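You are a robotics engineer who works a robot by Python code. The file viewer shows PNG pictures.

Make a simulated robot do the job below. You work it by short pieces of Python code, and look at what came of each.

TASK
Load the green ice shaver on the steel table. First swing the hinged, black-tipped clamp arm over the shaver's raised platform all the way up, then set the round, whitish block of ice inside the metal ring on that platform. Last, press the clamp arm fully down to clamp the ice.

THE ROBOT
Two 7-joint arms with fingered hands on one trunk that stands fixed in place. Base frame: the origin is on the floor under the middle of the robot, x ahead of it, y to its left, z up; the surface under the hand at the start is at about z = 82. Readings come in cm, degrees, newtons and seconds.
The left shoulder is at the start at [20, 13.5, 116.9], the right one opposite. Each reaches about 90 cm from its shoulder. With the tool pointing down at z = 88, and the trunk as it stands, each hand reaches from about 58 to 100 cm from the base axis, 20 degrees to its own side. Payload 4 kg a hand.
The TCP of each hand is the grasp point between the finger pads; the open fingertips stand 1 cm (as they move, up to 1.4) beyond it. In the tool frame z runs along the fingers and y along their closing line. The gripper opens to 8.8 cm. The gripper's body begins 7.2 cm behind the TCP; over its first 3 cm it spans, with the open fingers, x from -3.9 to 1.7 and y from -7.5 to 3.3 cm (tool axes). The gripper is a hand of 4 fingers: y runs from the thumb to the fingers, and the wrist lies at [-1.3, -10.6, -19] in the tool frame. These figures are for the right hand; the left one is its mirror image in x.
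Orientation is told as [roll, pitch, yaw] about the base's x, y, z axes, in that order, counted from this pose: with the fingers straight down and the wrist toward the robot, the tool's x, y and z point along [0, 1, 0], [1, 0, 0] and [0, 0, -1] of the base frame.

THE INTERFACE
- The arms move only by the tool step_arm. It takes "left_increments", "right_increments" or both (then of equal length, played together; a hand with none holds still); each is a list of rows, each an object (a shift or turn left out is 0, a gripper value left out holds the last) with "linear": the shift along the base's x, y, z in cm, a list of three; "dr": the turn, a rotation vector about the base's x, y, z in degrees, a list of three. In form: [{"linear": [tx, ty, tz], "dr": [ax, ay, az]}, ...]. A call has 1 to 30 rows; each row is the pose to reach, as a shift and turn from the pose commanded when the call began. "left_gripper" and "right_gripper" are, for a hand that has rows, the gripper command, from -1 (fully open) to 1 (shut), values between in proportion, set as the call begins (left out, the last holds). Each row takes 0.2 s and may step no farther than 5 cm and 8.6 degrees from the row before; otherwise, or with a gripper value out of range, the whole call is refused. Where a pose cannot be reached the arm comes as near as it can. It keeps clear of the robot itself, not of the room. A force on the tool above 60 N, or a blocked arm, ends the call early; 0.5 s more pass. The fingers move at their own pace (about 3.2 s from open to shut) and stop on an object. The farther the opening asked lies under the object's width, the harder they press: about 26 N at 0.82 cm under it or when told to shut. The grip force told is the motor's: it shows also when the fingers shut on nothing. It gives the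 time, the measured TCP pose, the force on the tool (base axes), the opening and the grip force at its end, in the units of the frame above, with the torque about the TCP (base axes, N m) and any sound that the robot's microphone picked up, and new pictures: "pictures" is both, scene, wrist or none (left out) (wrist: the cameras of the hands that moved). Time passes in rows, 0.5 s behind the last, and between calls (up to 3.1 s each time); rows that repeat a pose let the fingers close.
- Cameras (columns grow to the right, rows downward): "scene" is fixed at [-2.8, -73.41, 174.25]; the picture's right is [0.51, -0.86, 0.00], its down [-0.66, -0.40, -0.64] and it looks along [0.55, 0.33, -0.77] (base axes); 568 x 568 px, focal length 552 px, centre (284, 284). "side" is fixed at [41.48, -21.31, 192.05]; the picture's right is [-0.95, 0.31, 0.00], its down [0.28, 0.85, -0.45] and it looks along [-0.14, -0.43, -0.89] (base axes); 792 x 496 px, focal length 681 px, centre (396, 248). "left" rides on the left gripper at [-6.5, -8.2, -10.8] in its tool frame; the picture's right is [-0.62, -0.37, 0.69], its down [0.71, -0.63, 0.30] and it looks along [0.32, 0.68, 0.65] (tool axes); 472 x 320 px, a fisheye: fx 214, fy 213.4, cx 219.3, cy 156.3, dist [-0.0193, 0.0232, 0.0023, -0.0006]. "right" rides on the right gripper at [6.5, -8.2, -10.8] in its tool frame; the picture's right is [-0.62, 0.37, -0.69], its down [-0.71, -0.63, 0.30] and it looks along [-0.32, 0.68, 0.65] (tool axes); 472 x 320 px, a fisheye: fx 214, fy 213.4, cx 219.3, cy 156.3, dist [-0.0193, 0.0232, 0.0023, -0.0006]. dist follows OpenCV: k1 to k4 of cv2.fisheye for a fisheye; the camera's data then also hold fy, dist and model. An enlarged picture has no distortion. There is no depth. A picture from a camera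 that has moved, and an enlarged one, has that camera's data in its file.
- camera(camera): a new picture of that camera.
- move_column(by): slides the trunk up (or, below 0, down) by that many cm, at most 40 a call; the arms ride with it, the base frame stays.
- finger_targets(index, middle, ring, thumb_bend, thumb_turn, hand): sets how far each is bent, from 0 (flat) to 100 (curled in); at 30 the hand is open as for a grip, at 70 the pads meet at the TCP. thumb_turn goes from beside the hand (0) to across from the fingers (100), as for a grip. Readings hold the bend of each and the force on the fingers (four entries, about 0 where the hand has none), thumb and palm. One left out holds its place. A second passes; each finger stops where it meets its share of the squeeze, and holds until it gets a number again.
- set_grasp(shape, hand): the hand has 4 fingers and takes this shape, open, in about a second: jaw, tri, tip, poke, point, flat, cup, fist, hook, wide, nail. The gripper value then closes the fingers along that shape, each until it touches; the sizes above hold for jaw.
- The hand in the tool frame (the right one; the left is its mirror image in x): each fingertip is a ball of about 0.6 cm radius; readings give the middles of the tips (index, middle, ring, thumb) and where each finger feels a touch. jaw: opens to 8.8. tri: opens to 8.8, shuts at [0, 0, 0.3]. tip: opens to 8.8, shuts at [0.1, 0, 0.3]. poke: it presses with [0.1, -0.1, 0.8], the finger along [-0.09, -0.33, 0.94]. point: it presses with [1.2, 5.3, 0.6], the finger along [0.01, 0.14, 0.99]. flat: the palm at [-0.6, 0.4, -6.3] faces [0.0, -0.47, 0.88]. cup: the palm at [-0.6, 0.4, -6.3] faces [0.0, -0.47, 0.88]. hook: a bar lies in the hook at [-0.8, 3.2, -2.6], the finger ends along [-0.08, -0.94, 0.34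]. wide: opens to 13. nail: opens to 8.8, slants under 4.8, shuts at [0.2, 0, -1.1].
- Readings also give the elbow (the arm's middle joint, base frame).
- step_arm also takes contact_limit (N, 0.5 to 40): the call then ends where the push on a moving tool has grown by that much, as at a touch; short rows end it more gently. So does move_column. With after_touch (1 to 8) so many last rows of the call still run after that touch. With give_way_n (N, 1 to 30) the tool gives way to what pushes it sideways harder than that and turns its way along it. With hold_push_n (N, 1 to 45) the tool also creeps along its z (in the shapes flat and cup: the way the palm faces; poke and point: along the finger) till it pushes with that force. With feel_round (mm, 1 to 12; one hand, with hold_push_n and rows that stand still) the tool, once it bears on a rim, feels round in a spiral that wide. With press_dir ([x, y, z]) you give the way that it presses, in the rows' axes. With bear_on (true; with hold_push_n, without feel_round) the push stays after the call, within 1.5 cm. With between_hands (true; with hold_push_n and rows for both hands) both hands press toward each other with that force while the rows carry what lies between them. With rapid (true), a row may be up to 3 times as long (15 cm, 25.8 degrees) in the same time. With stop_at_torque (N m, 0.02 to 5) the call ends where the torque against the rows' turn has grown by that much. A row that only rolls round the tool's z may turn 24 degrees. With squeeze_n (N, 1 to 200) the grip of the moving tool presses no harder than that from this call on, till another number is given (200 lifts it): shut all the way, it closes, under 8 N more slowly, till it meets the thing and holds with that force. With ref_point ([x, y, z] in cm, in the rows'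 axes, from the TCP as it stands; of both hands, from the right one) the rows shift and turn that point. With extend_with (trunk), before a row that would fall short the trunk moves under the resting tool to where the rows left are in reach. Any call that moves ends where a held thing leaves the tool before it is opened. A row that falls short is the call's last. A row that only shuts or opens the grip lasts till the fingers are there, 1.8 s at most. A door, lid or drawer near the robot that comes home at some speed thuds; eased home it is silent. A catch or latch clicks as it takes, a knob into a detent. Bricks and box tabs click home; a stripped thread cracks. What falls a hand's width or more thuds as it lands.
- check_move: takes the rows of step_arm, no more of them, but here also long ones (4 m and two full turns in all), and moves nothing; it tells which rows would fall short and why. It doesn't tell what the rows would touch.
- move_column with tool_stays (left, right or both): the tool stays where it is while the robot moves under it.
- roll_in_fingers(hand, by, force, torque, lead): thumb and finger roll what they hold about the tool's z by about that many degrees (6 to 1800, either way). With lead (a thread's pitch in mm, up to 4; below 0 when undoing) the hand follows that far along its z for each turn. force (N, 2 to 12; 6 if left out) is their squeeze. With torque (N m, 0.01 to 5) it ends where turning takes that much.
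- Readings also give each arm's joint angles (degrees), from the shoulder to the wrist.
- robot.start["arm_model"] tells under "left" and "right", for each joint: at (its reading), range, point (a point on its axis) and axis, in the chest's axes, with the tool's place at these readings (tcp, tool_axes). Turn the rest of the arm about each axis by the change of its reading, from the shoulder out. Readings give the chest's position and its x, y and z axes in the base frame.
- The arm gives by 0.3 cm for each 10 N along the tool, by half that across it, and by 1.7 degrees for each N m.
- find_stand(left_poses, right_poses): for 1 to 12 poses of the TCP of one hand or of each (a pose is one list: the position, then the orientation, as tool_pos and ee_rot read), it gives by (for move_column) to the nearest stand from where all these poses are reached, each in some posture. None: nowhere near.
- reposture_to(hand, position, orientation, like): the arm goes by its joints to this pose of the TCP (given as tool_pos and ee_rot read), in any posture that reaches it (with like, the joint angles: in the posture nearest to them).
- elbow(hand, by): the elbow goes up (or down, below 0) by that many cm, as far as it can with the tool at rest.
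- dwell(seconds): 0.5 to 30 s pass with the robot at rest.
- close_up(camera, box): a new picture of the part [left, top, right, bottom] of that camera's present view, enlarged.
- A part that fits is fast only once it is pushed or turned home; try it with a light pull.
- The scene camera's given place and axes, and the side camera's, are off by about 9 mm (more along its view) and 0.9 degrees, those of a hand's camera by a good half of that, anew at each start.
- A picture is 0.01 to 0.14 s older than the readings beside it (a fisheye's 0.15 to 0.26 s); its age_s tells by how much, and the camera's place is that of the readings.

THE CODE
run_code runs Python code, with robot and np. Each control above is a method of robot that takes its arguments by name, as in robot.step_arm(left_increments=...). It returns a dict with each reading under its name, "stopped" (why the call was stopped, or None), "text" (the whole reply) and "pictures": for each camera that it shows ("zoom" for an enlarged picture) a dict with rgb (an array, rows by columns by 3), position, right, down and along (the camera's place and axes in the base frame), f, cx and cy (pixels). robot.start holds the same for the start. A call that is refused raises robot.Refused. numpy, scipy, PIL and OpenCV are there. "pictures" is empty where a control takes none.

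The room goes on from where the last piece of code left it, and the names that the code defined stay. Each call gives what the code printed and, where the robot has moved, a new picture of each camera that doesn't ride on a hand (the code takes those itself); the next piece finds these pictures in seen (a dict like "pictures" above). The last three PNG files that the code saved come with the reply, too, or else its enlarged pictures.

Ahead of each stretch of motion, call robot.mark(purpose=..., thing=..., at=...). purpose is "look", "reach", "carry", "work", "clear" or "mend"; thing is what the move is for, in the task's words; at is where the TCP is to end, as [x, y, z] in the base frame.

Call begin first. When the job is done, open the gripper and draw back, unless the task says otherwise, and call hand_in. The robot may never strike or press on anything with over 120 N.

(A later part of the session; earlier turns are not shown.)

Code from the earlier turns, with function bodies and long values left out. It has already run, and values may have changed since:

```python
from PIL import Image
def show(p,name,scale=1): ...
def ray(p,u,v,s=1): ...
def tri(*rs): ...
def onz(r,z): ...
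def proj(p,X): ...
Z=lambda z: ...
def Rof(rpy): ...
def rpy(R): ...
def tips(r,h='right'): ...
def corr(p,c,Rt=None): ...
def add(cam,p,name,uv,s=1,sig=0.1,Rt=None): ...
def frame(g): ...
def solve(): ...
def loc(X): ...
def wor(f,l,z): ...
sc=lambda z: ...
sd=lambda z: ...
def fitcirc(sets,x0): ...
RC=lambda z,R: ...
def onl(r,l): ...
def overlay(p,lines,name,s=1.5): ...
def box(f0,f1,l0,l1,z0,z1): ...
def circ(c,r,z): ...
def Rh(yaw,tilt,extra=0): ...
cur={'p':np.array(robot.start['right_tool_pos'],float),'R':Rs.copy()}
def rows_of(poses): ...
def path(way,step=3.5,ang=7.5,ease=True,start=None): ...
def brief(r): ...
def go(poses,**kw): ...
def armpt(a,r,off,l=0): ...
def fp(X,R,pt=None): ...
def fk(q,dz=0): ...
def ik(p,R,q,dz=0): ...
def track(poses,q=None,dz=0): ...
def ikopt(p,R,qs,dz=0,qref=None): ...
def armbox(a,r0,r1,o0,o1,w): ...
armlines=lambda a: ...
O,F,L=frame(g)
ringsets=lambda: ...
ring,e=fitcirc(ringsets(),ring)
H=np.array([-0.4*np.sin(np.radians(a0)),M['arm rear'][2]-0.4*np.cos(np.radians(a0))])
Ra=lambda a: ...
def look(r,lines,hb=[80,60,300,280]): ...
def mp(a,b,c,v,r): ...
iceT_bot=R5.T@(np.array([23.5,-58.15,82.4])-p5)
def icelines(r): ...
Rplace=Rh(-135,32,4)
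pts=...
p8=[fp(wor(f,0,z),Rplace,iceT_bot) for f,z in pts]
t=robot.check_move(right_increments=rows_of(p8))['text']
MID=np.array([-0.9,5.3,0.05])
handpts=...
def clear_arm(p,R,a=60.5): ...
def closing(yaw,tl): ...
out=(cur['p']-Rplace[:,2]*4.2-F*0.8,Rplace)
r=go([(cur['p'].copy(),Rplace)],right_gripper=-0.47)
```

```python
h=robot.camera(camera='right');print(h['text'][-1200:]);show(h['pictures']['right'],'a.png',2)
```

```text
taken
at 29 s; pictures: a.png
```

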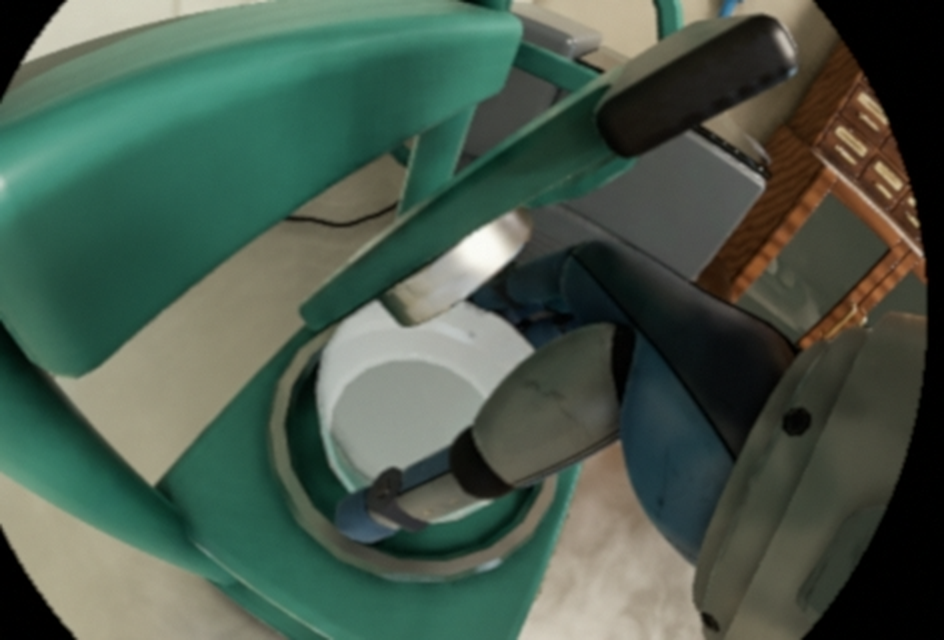

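```python
r=go([(cur['p'].copy(),Rplace)],right_gripper=-0.6)
assert r['right_width']>9.2 and max(r['right_finger forces'])<1.5
r=go(path([out],step=1.5));r9=r
v9=look(r,[circ(ring,4.2,100.9)],hb=[60,60,320,320])
```

```text
t 29.7 stopped None
  tool_pos [50.42, -70.4, 99.85]
  ee_rot [32.0, 0.1, -130.8]
  ft_force [0.2, 0.3, -0.5]
  moment [0.01, -0.02, 0.03]
  width 10.32
  grasp_force 0.1
  bend [25.0, 25.0, 24.0, 0.0, 99.0]
  finger forces [0.1, 0.1, 0.0, 0.1, 0.1, 0.0]
  fingertips [[0.53, 5.81, -0.14], [-0.95, 5.83, -0.08], [-2.19, 5.85, -0.4], [-0.01, -5.88, -0.29]]
  joint angles [45.5, 47.5, -13.8, 97.2, 89.0, -20.7, -5.6]
  elbow [39.71, -35.08, 138.62]
  tips local [[-3.08, -5.67, 100.24], [-4.3, -5.78, 99.4], [-5.52, -5.89, 99.02], [-4.48, 5.95, 100.1]] chest [20.16, -0.08, 116.95]
 * left_mean force [-0.18, -0.07, 0.01]
 * right_mean force [-0.01, -0.04, -0.06]
 * right joints allow a turn about the tool's z of [280.0, 0.0]
  err [ 0.04  0.04 -0.03]
t 31.2 stopped None
  tool_pos [48.18, -68.38, 103.47]
  ee_rot [32.0, 0.0, -130.7]
  ft_force [0.5, 0.4, 0.6]
  moment [0.01, -0.03, -0.04]
  width 10.31
  grasp_force 0.0
  bend [25.0, 25.0, 24.0, 5.0, 99.0]
  finger forces [0.0, 0.0, 0.1, 0.0, 0.0, 0.0]
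  fingertips [[0.53, 5.81, -0.14], [-0.95, 5.83, -0.08], [-2.19, 5.85, -0.4], [-0.01, -5.93, -0.29]]
  joint angles [45.1, 40.1, -14.9, 104.3, 87.6, -20.2, -5.9]
  elbow [37.61, -32.76, 142.25]
  tips local [[-6.08, -5.83, 103.87], [-7.3, -5.94, 103.03], [-8.52, -6.05, 102.65], [-7.5, 5.84, 103.71]] chest [20.16, -0.08, 116.95]
 * right joints allow a turn about the tool's z of [0.0, 0.0]
  err [0.04 0.03 0.03]
at 31 s; pictures: scene, side, a.png, b.png, c.png
```

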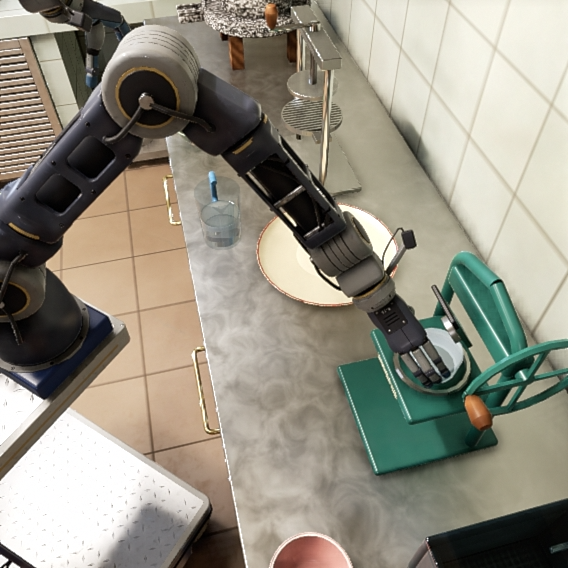

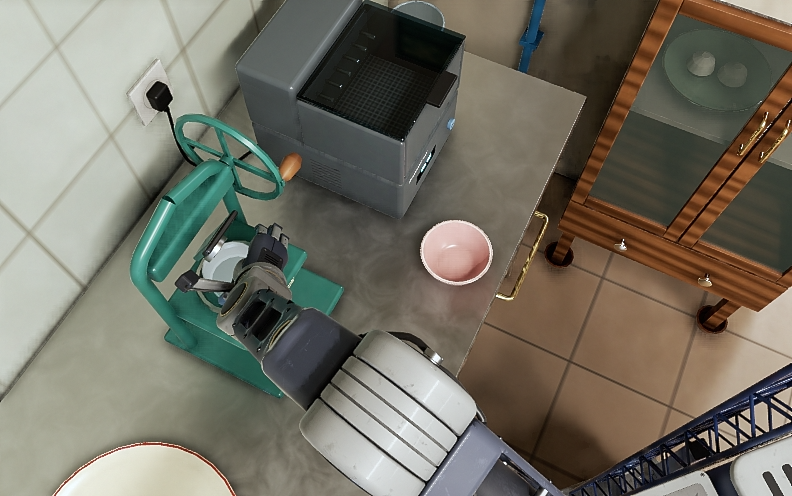

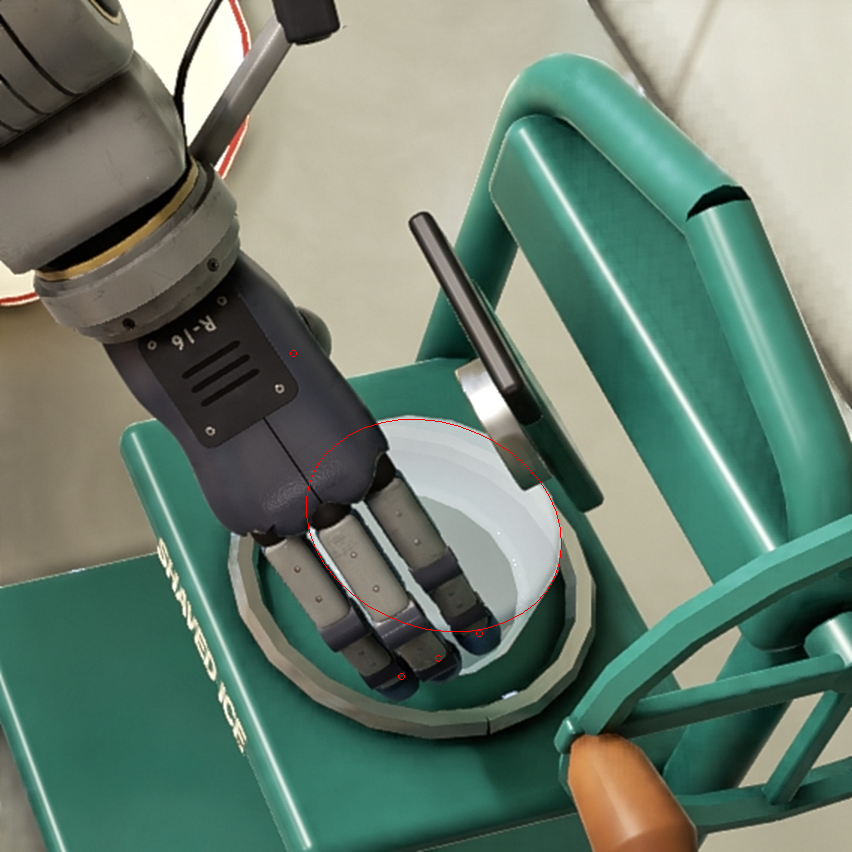

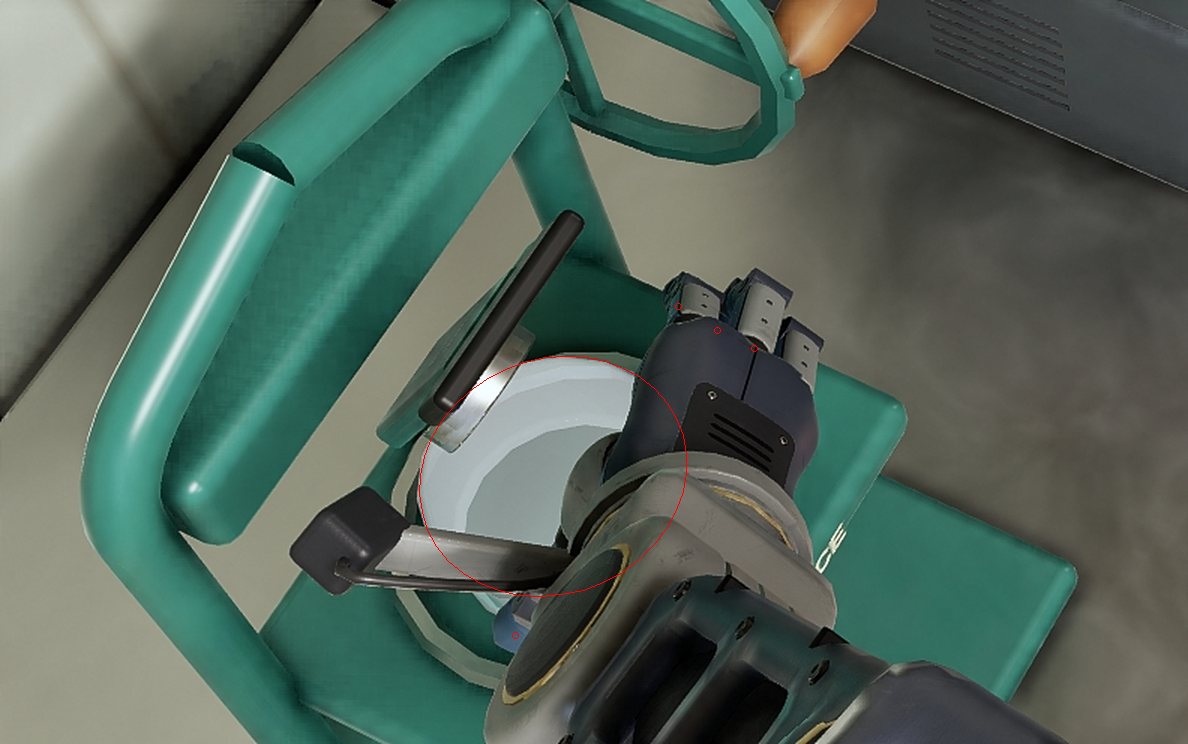

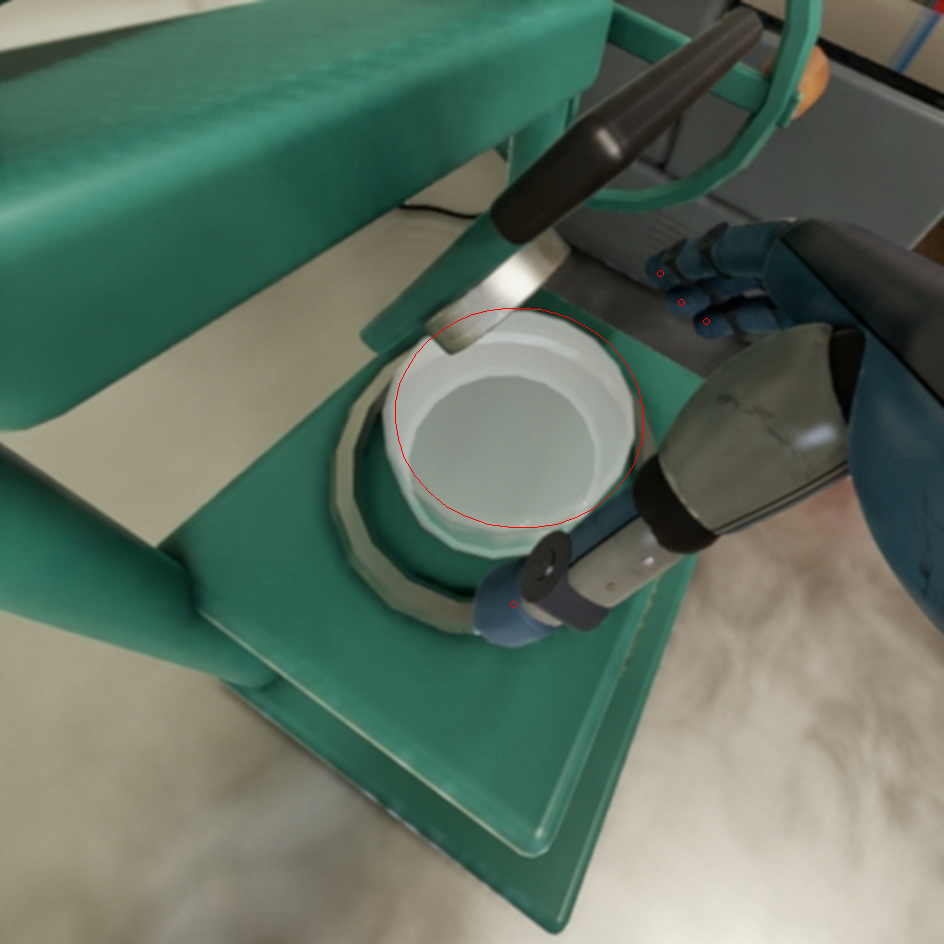

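```python
MID=np.array([-0.9,4.05,0.4]);Rc=Rh(-48,19)
way=[(wor(-12.3,0.3,108.5),Rh(-115,30)),fp(wor(-10.2,-1.2,115),Rh(-72,23),MID),fp(wor(-6.3,0,116.1),Rh(-53,20),MID),fp(armpt(60.5,12.6,2.1),Rc,MID),fp(armpt(60.5,11.0,1.9),Rc,MID)]
p10=path(way,step=2.3,ang=7)
print(len(p10),[loc(p+R@MID).round(1).tolist() for p,R in p10])
Rd=lambda a:Rh(-48,np.interp(a,[0,60],[10,19]))
t=robot.check_move(right_increments=rows_of(p10+[fp(armpt(a,10.8,1.0),Rd(a),MID) for a in (50,35,20,0,-5)]))['text'];print(t)
assert 'every row' in t
robot.mark(purpose='reach',thing='black-tipped clamp arm',at=[float(a) for a in p10[-1][0]])
r=go(p10,right_gripper=-0.05);r10=r
v10=look(r,[circ(ring,4.2,100.9)],hb=[60,60,320,320])
```

```text
16 [[-8.3, -4.2, 103.8], [-10.0, -4.1, 105.6], [-11.2, -4.0, 107.2], [-11.6, -3.8, 108.6], [-11.5, -3.4, 109.9], [-11.3, -3.0, 111.1], [-11.1, -2.6, 112.1], [-10.9, -2.2, 113.1], [-10.6, -1.8, 114.0], [-10.4, -1.4, 114.7], [-9.9, -1.0, 115.3], [-8.7, -0.6, 115.7], [-7.0, -0.2, 116.1], [-5.3, -0.0, 115.6], [-4.2, -0.0, 114.2], [-3.9, 0.0, 113.3]]
every row is in reach
right fingertips at the last pose, as now bent (base frame): [[47.5, -65.6, 103.9], [46.4, -66.6, 103.8], [45.4, -67.5, 104.0], [39.4, -57.4, 102.0]]
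t 34.7 stopped None
  tool_pos [48.33, -66.92, 112.45]
  ee_rot [1.1, -18.6, -48.2]
  ft_force [-0.7, 0.1, 0.3]
  moment [-0.01, -0.02, -0.02]
  width 6.87
  grasp_force 0.1
  bend [39.0, 39.0, 39.0, 39.0, 99.0]
  finger forces [0.0, 0.0, 0.1, 0.1, 0.0, 0.1]
  fingertips [[0.44, 4.0, 0.28], [-0.92, 4.01, 0.27], [-2.33, 4.12, 0.01], [-0.08, -3.99, 0.35]]
  joint angles [92.3, 31.1, 30.4, 107.0, -42.7, -8.8, 20.6]
  elbow [21.14, -34.96, 146.11]
  tips local [[-3.93, 1.3, 113.47], [-3.99, -0.05, 113.46], [-4.03, -1.47, 113.71], [-11.49, 1.2, 110.84]] chest [20.14, -0.08, 116.96]
 * right joints allow a turn about the tool's z of [200.0, -180.0]
  err [-0.04 -0.01  0.04]
at 35 s; pictures: scene, side, a.png, b.png, c.png
```

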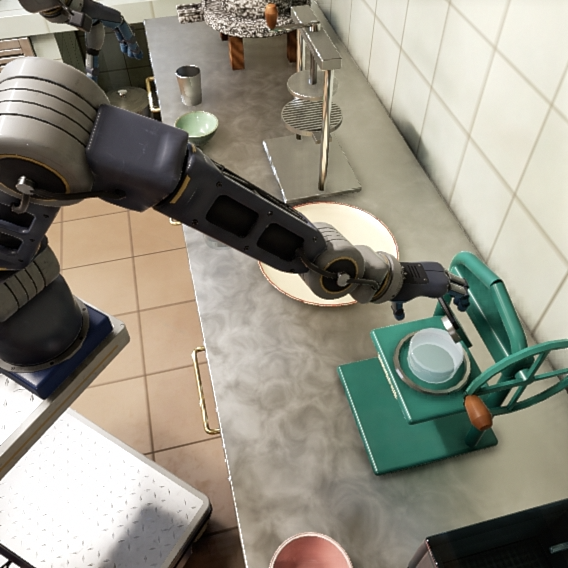

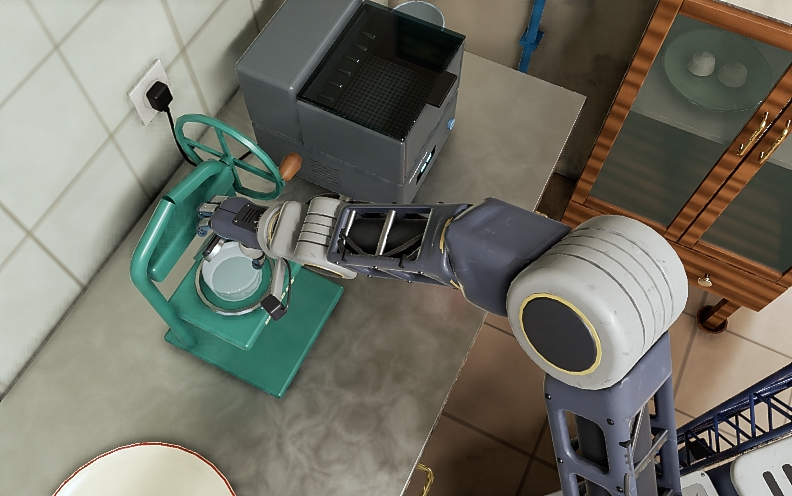

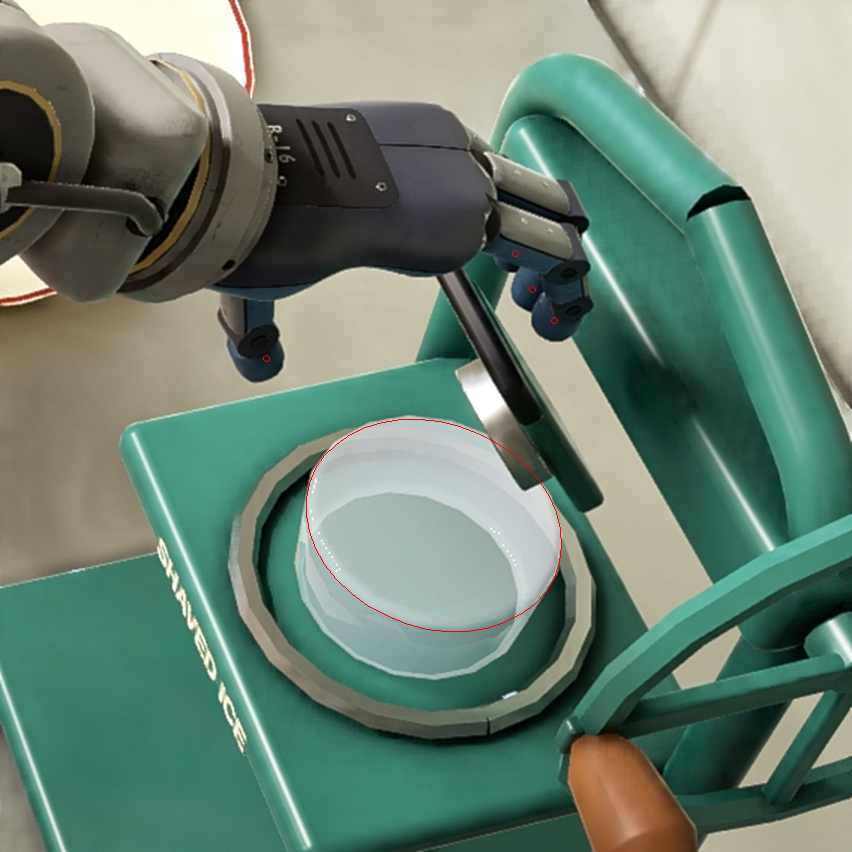

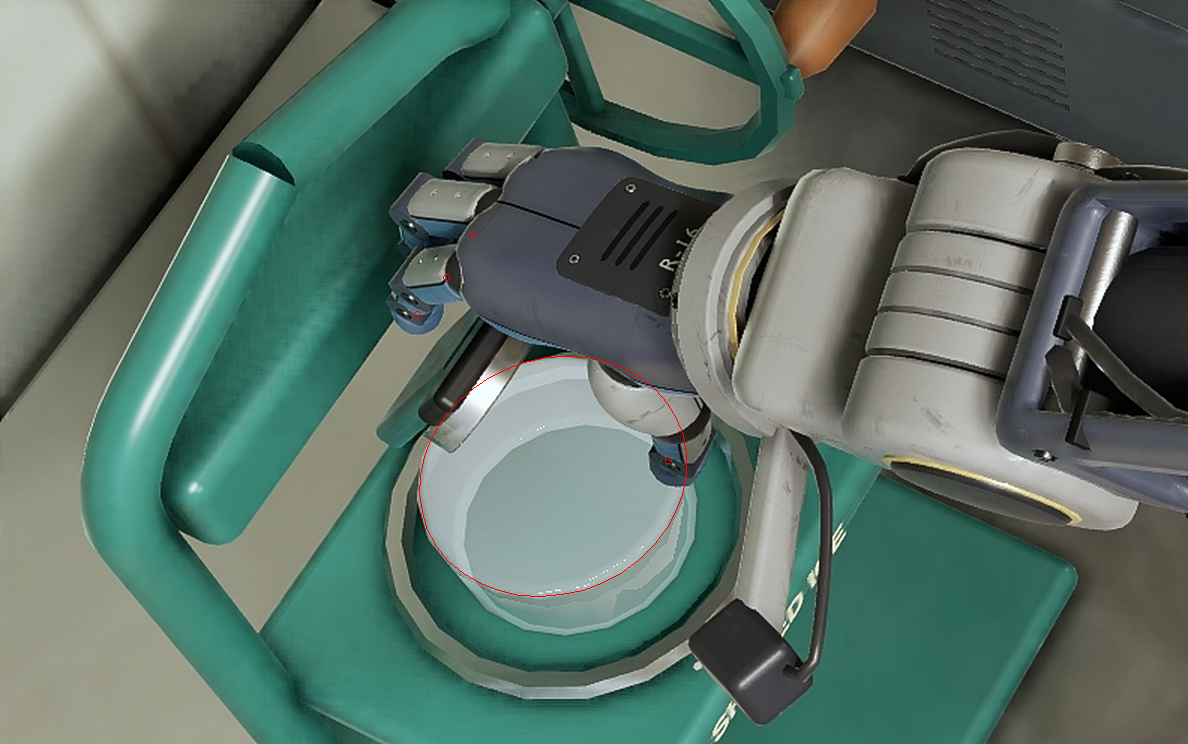

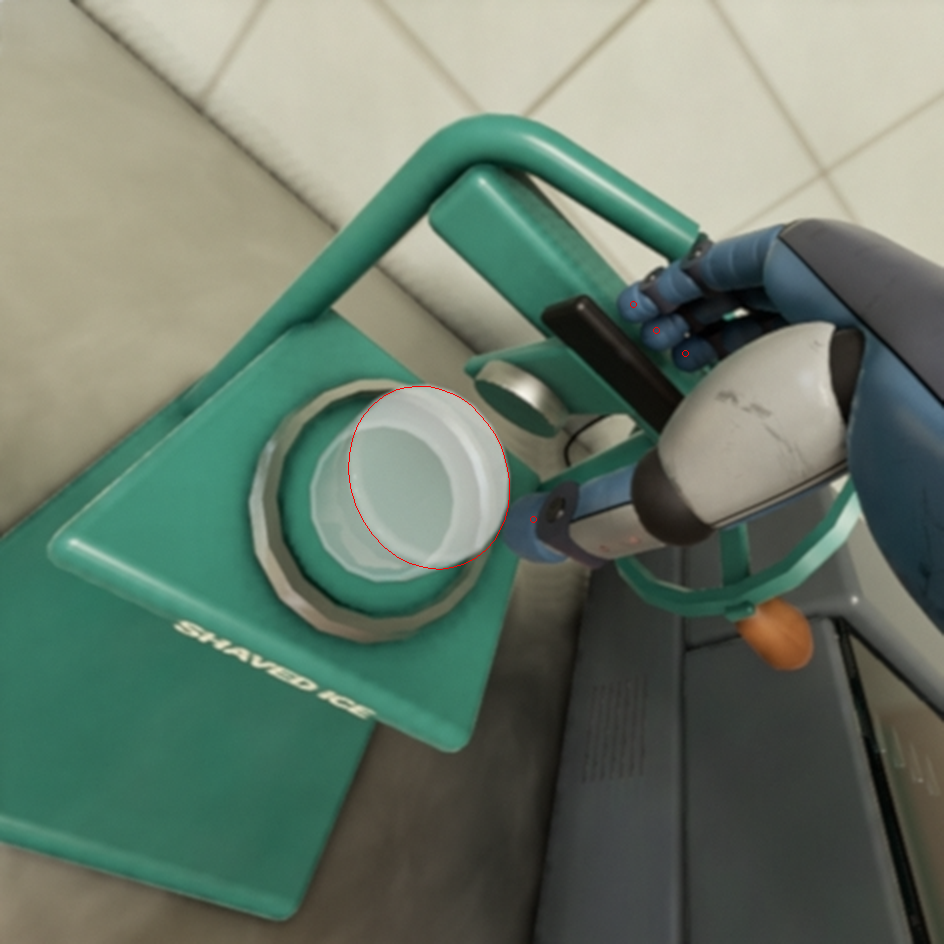

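```python
MID=np.array([-0.92,4.01,0.27])
angs=list(np.arange(63,6,-4))+[5,3.5,2.3,1.3,0.4,-0.4,-1.2,-2,-2.8,-3.6,-4.4,-5.2,-6]
p11=[fp(armpt(a,10.8,1.0),Rd(a),MID) for a in angs];print(len(p11))
robot.mark(purpose='work',thing='black-tipped clamp arm',at=[float(a) for a in fp(armpt(0,10.8,1.0),Rd(0),MID)[0]])
r=go(p11,contact_limit=9);r11=r
print([l for l in r['text'].split('\n') if not l.startswith(('left','right'))])
v11=look(r,armlines(0),hb=[60,60,320,320])
```

```text
28
t 42.0 stopped stopped in row 27 (right hand): the force on the tool changed by as much as was asked; the commanded pose now lies on the row's line, as far along as the tool got
  tool_pos [43.27, -61.84, 103.38]
  ee_rot [0.2, -10.6, -48.0]
  ft_force [0.3, 0.7, 2.7]
  moment [-0.11, -0.06, 0.0]
  width 6.85
  grasp_force 0.0
  bend [39.0, 39.0, 39.0, 39.0, 99.0]
  finger forces [0.0, 2.7, 0.0, 0.0, 0.0, 0.0]
  fingertips [[0.44, 4.0, 0.28], [-0.89, 4.02, 0.48], [-2.33, 4.12, 0.01], [-0.08, -3.99, 0.35]]
  joint angles [86.5, 32.3, 18.2, 118.9, -37.3, -16.8, 13.3]
  elbow [22.59, -35.79, 145.56]
  tips local [[-10.99, 1.32, 103.84], [-11.0, -0.01, 103.64], [-11.07, -1.45, 104.12], [-18.85, 1.21, 102.3]] chest [20.13, -0.07, 116.95]
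 * right_touch [None, [-0.92, 4.09, 1.01], None, None]
 * right joints allow a turn about the tool's z of [230.0, -10.0]
 * stopped in row 27 (right hand) the force on the tool changed by as much as was asked; the commanded pose now lies on the row's line, as far along as the tool got
  err [-0.08  0.02  1.11]
['t: 42.0', 'trunk travel left (down, up): [-62.5, 14.5]', 'chest position: [20.13, -0.07, 116.95]', 'chest axes: [[1.0, 0.0, -0.001], [0.0, 1.0, 0.0004], [0.001, -0.0004, 1.0]]', "stopped in row 27 (right hand): the force on the tool changed by as much as was asked; the commanded pose now lies on the row's line, as far along as the tool got"]
at 42 s; pictures: scene, side, a.png, b.png, c.png
```

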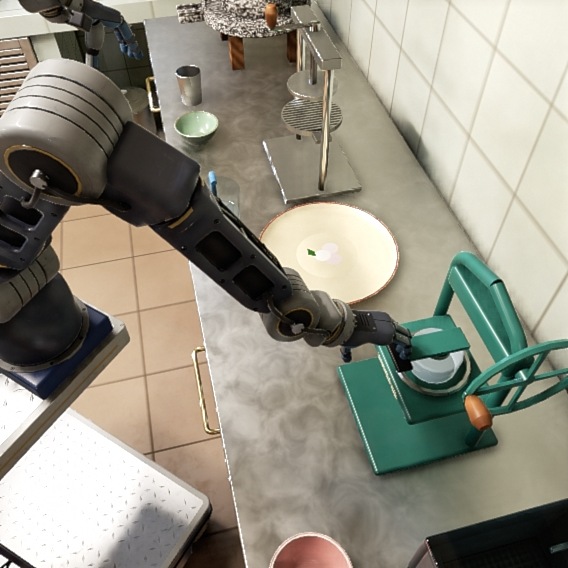

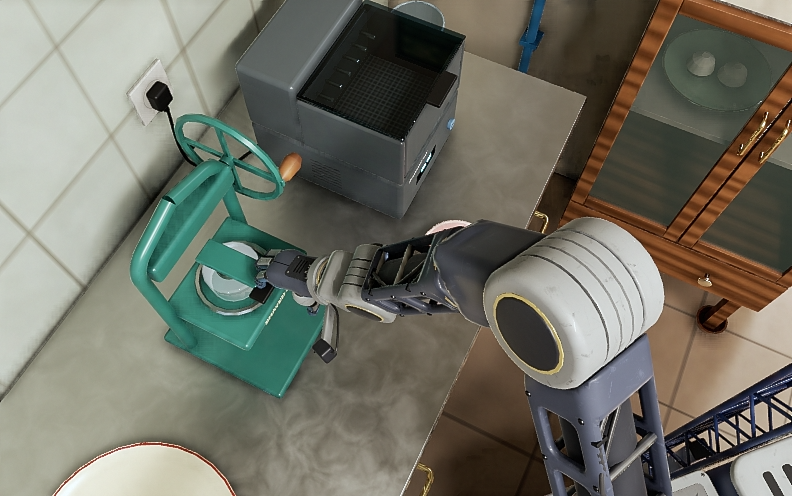

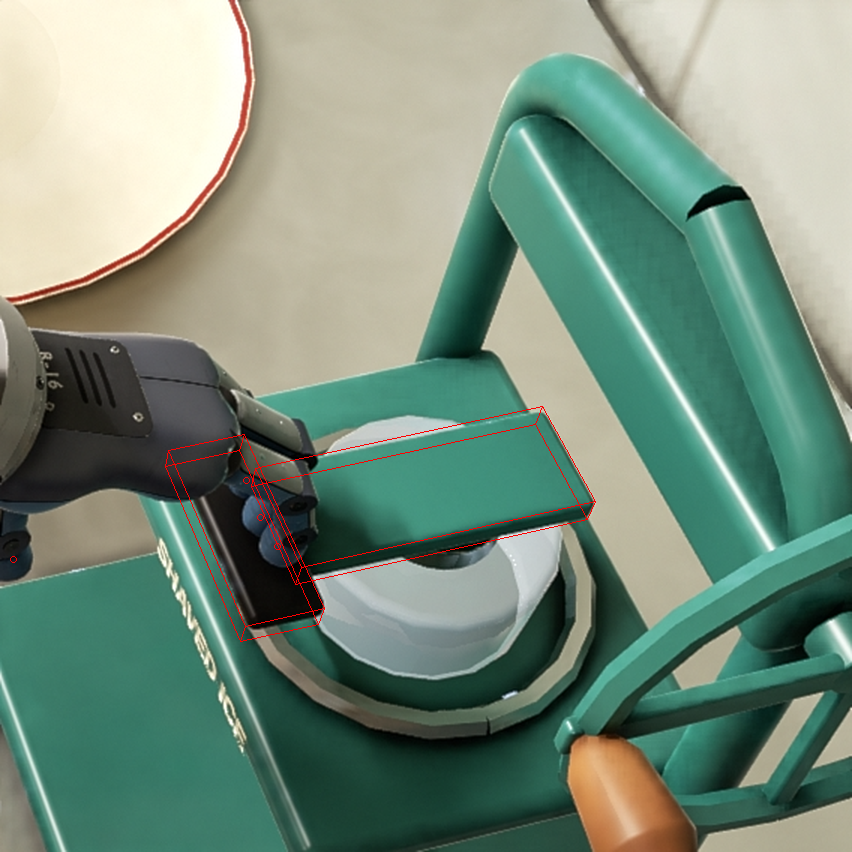

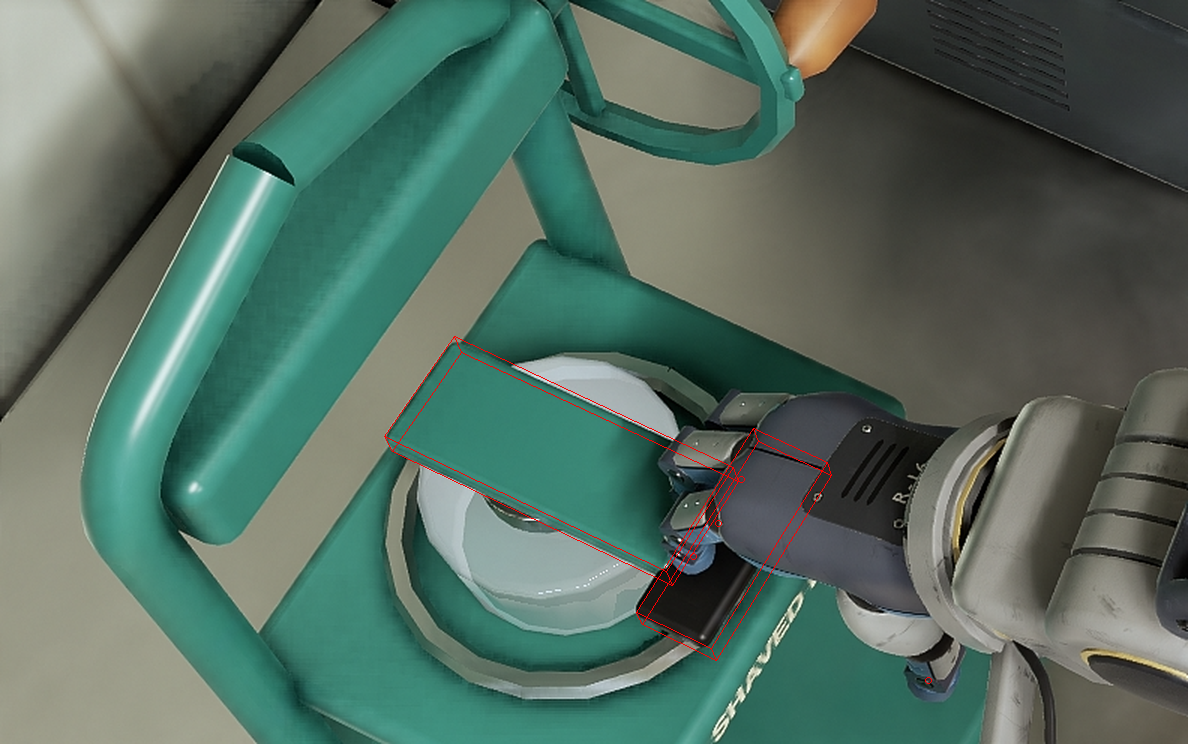

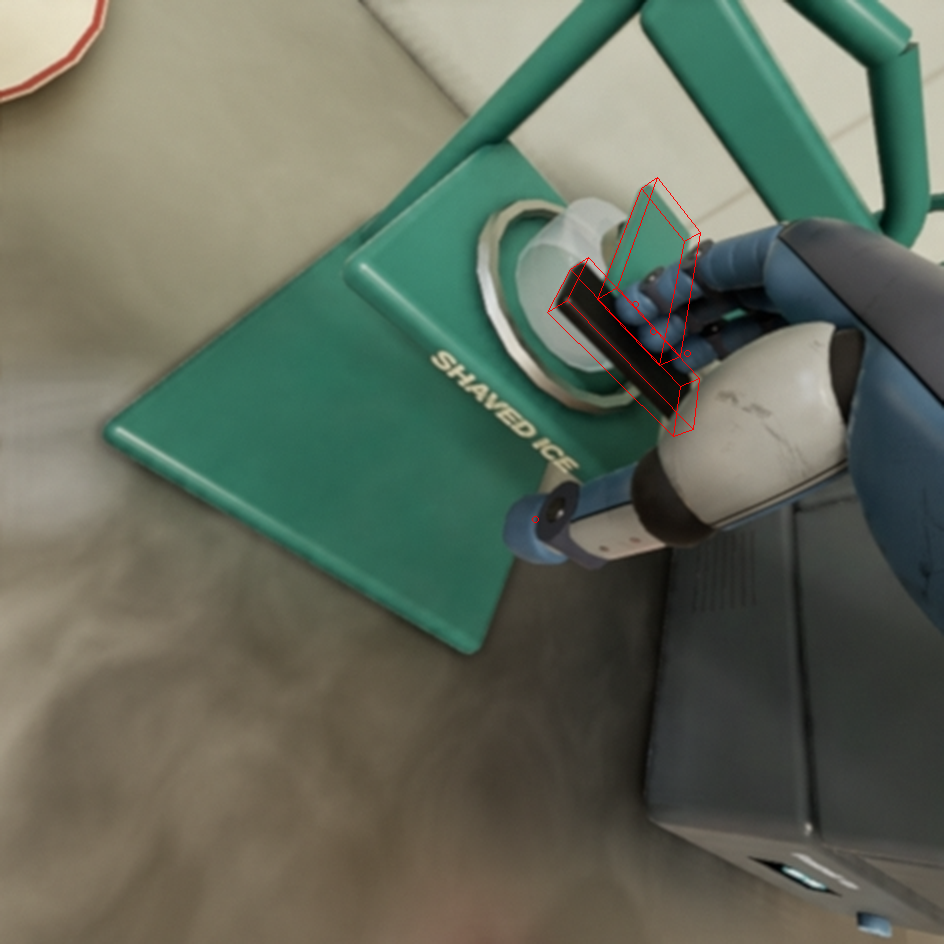

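```python
b3=robot.close_up(camera='scene',box=[385,305,485,405])
Re=cur['R']
p12=path([(cur['p']+[0,0,3]-F*0.6,Re),(cur['p']+[0,0,14]-F*11-L*3,Rh(-48,12))],step=2.6)
t=robot.check_move(right_increments=rows_of(p12))['text'];print(t)
assert 'every row' in t
robot.mark(purpose='clear',thing='black-tipped clamp arm',at=[float(a) for a in p12[-1][0]])
r=go(p12,right_gripper=-1);r12=r
b4=robot.close_up(camera='scene',box=[385,305,485,405])
Image.fromarray(np.hstack([Z(b4)['rgb'],np.clip(np.abs(Z(b3)['rgb'].astype(int)-Z(b4)['rgb'])*3,0,255)]).astype(np.uint8)).save('a.png')
show(Z(robot.close_up(camera='side',box=[160,215,320,335])),'b.png',1.5)
h=robot.camera(camera='right');u,v=proj(h['pictures']['right'],wor(-5,0,101))[0]
show(Z(robot.close_up(camera='right',box=[int(u-50),max(0,int(v-50)),int(u+50),int(v+50)])),'c.png',2)
```

```text
every row is in reach
right fingertips at the last pose, as now bent (base frame): [[36.5, -58.7, 117.8], [35.4, -59.7, 117.7], [34.4, -60.6, 118.0], [30.9, -53.2, 116.2]]
t 44.8 stopped None
  tool_pos [33.46, -56.23, 117.34]
  ee_rot [0.7, -11.2, -48.0]
  ft_force [0.0, -0.3, 0.7]
  moment [-0.02, 0.04, 0.01]
  width 12.96
  grasp_force 0.0
  bend [13.0, 15.0, 12.0, 0.0, 100.0]
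  finger forces [0.0, 0.0, 0.0, 0.0, 0.0, 0.1]
  fingertips [[0.51, 7.0, -1.21], [-1.03, 7.11, -1.07], [-2.24, 7.14, -1.45], [-0.01, -7.11, -1.32]]
  joint angles [95.9, 5.3, 11.1, 126.6, -103.8, -27.1, 78.4]
  elbow [19.93, -20.55, 152.55]
  tips local [[-19.25, -1.74, 119.89], [-19.19, -3.28, 119.76], [-19.29, -4.49, 120.12], [-33.12, -1.54, 117.25]] chest [20.13, -0.06, 116.94]
 * right joints allow a turn about the tool's z of [30.0, -210.0]
  err [ 0.09 -0.05 -0.04]
at 45 s; pictures: scene, side, a.png, b.png, c.png
```

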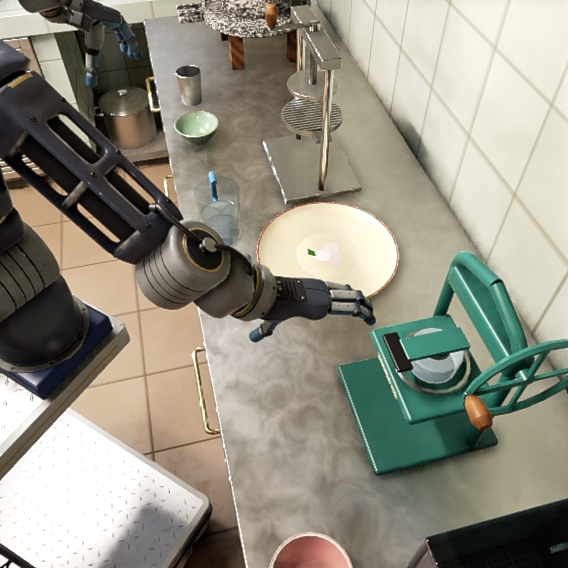

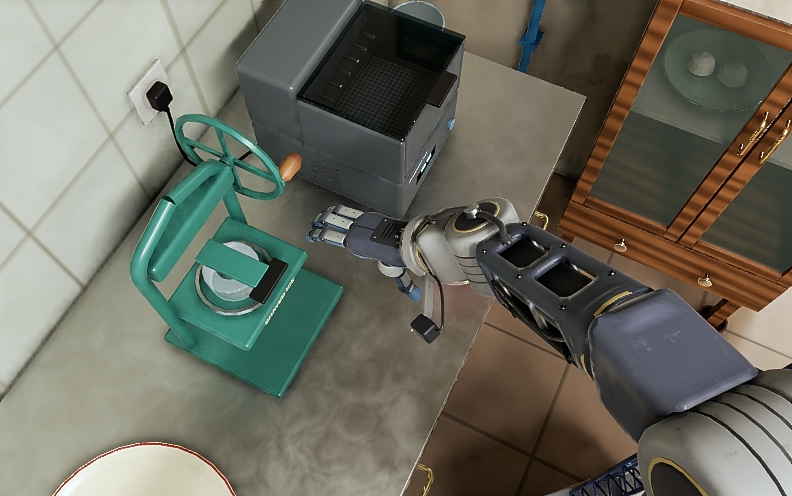

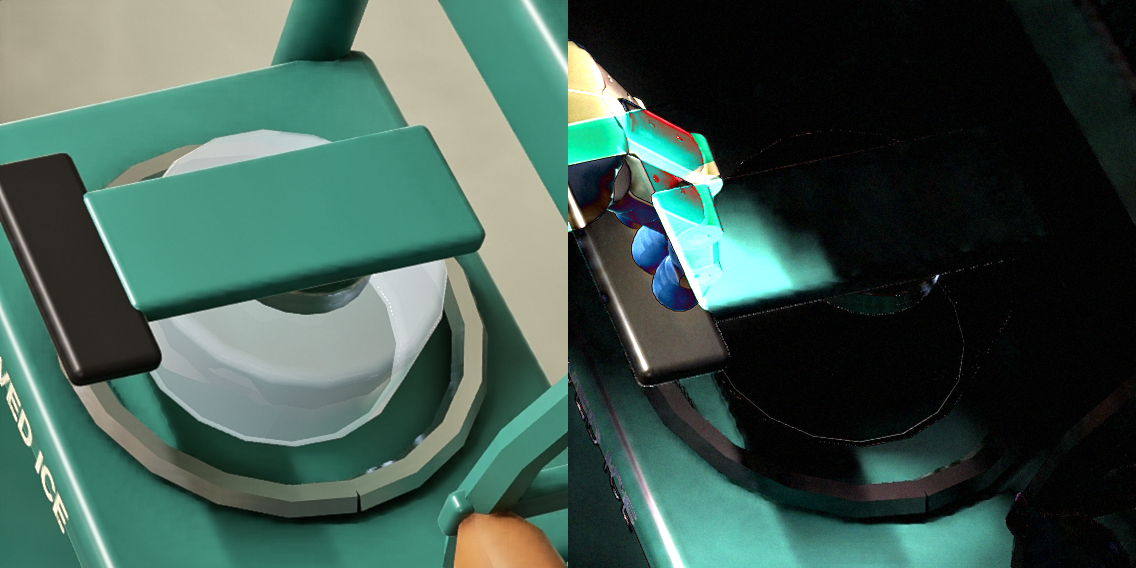

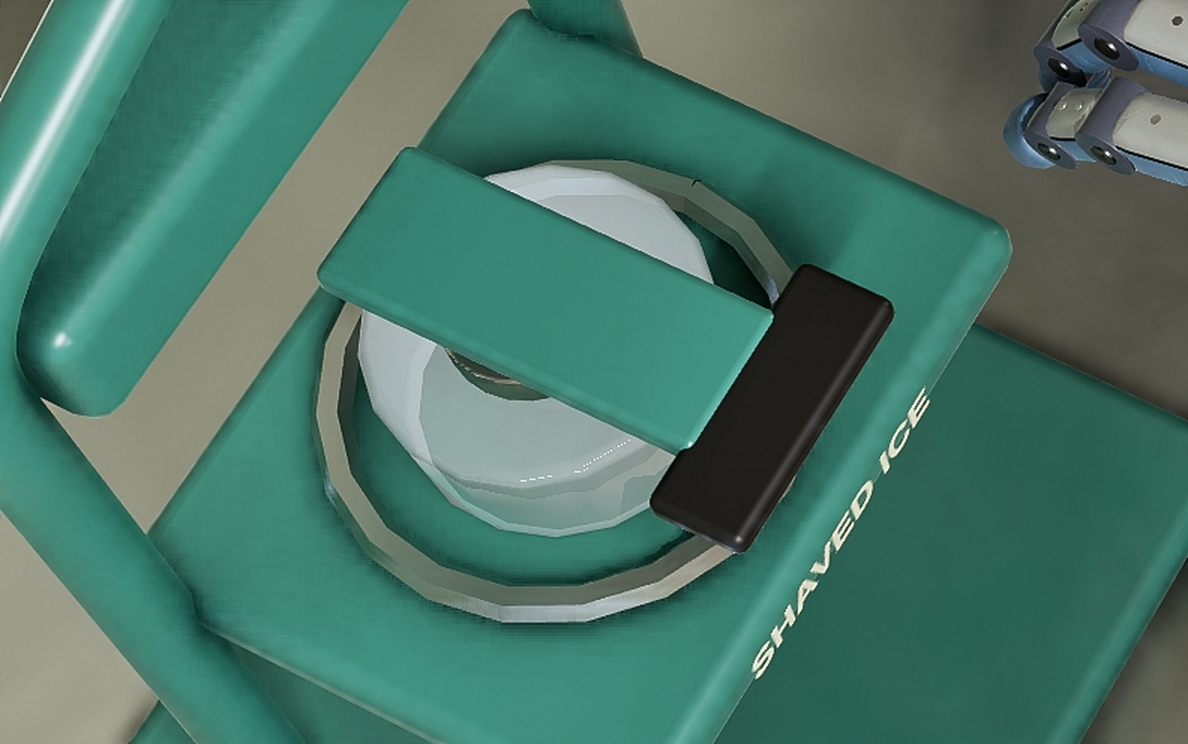

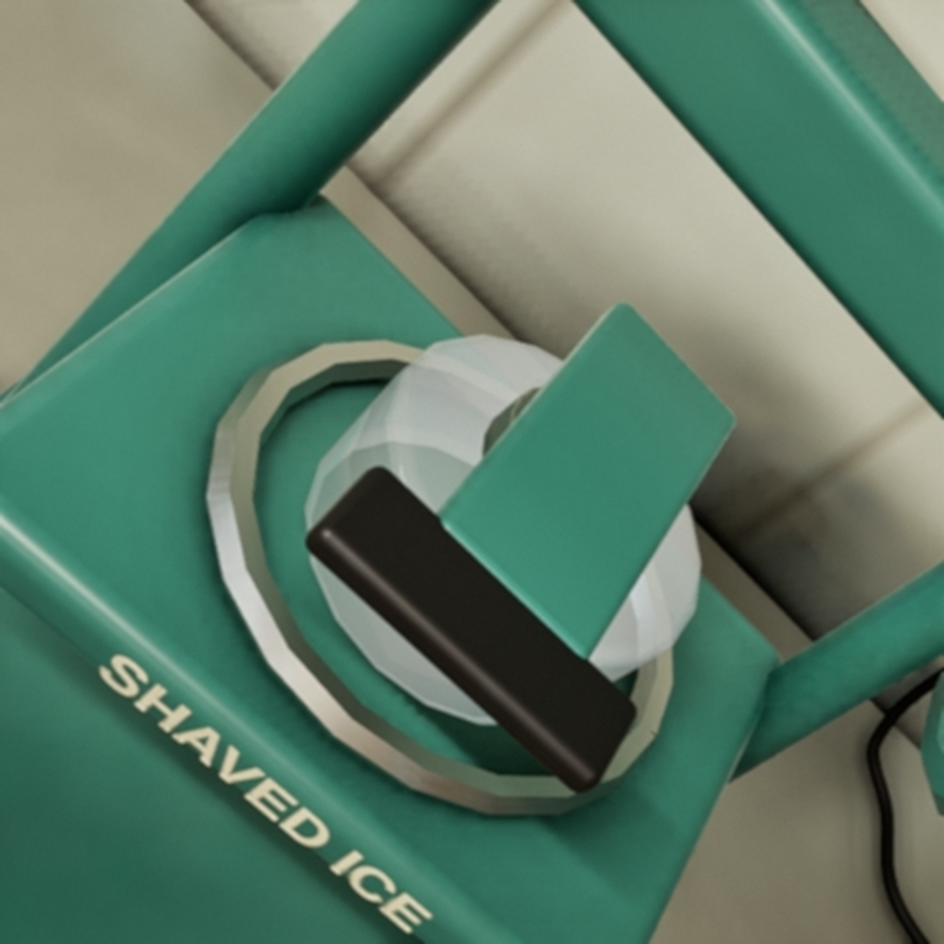

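Request:
hand_in()

```text
Handed in.
```

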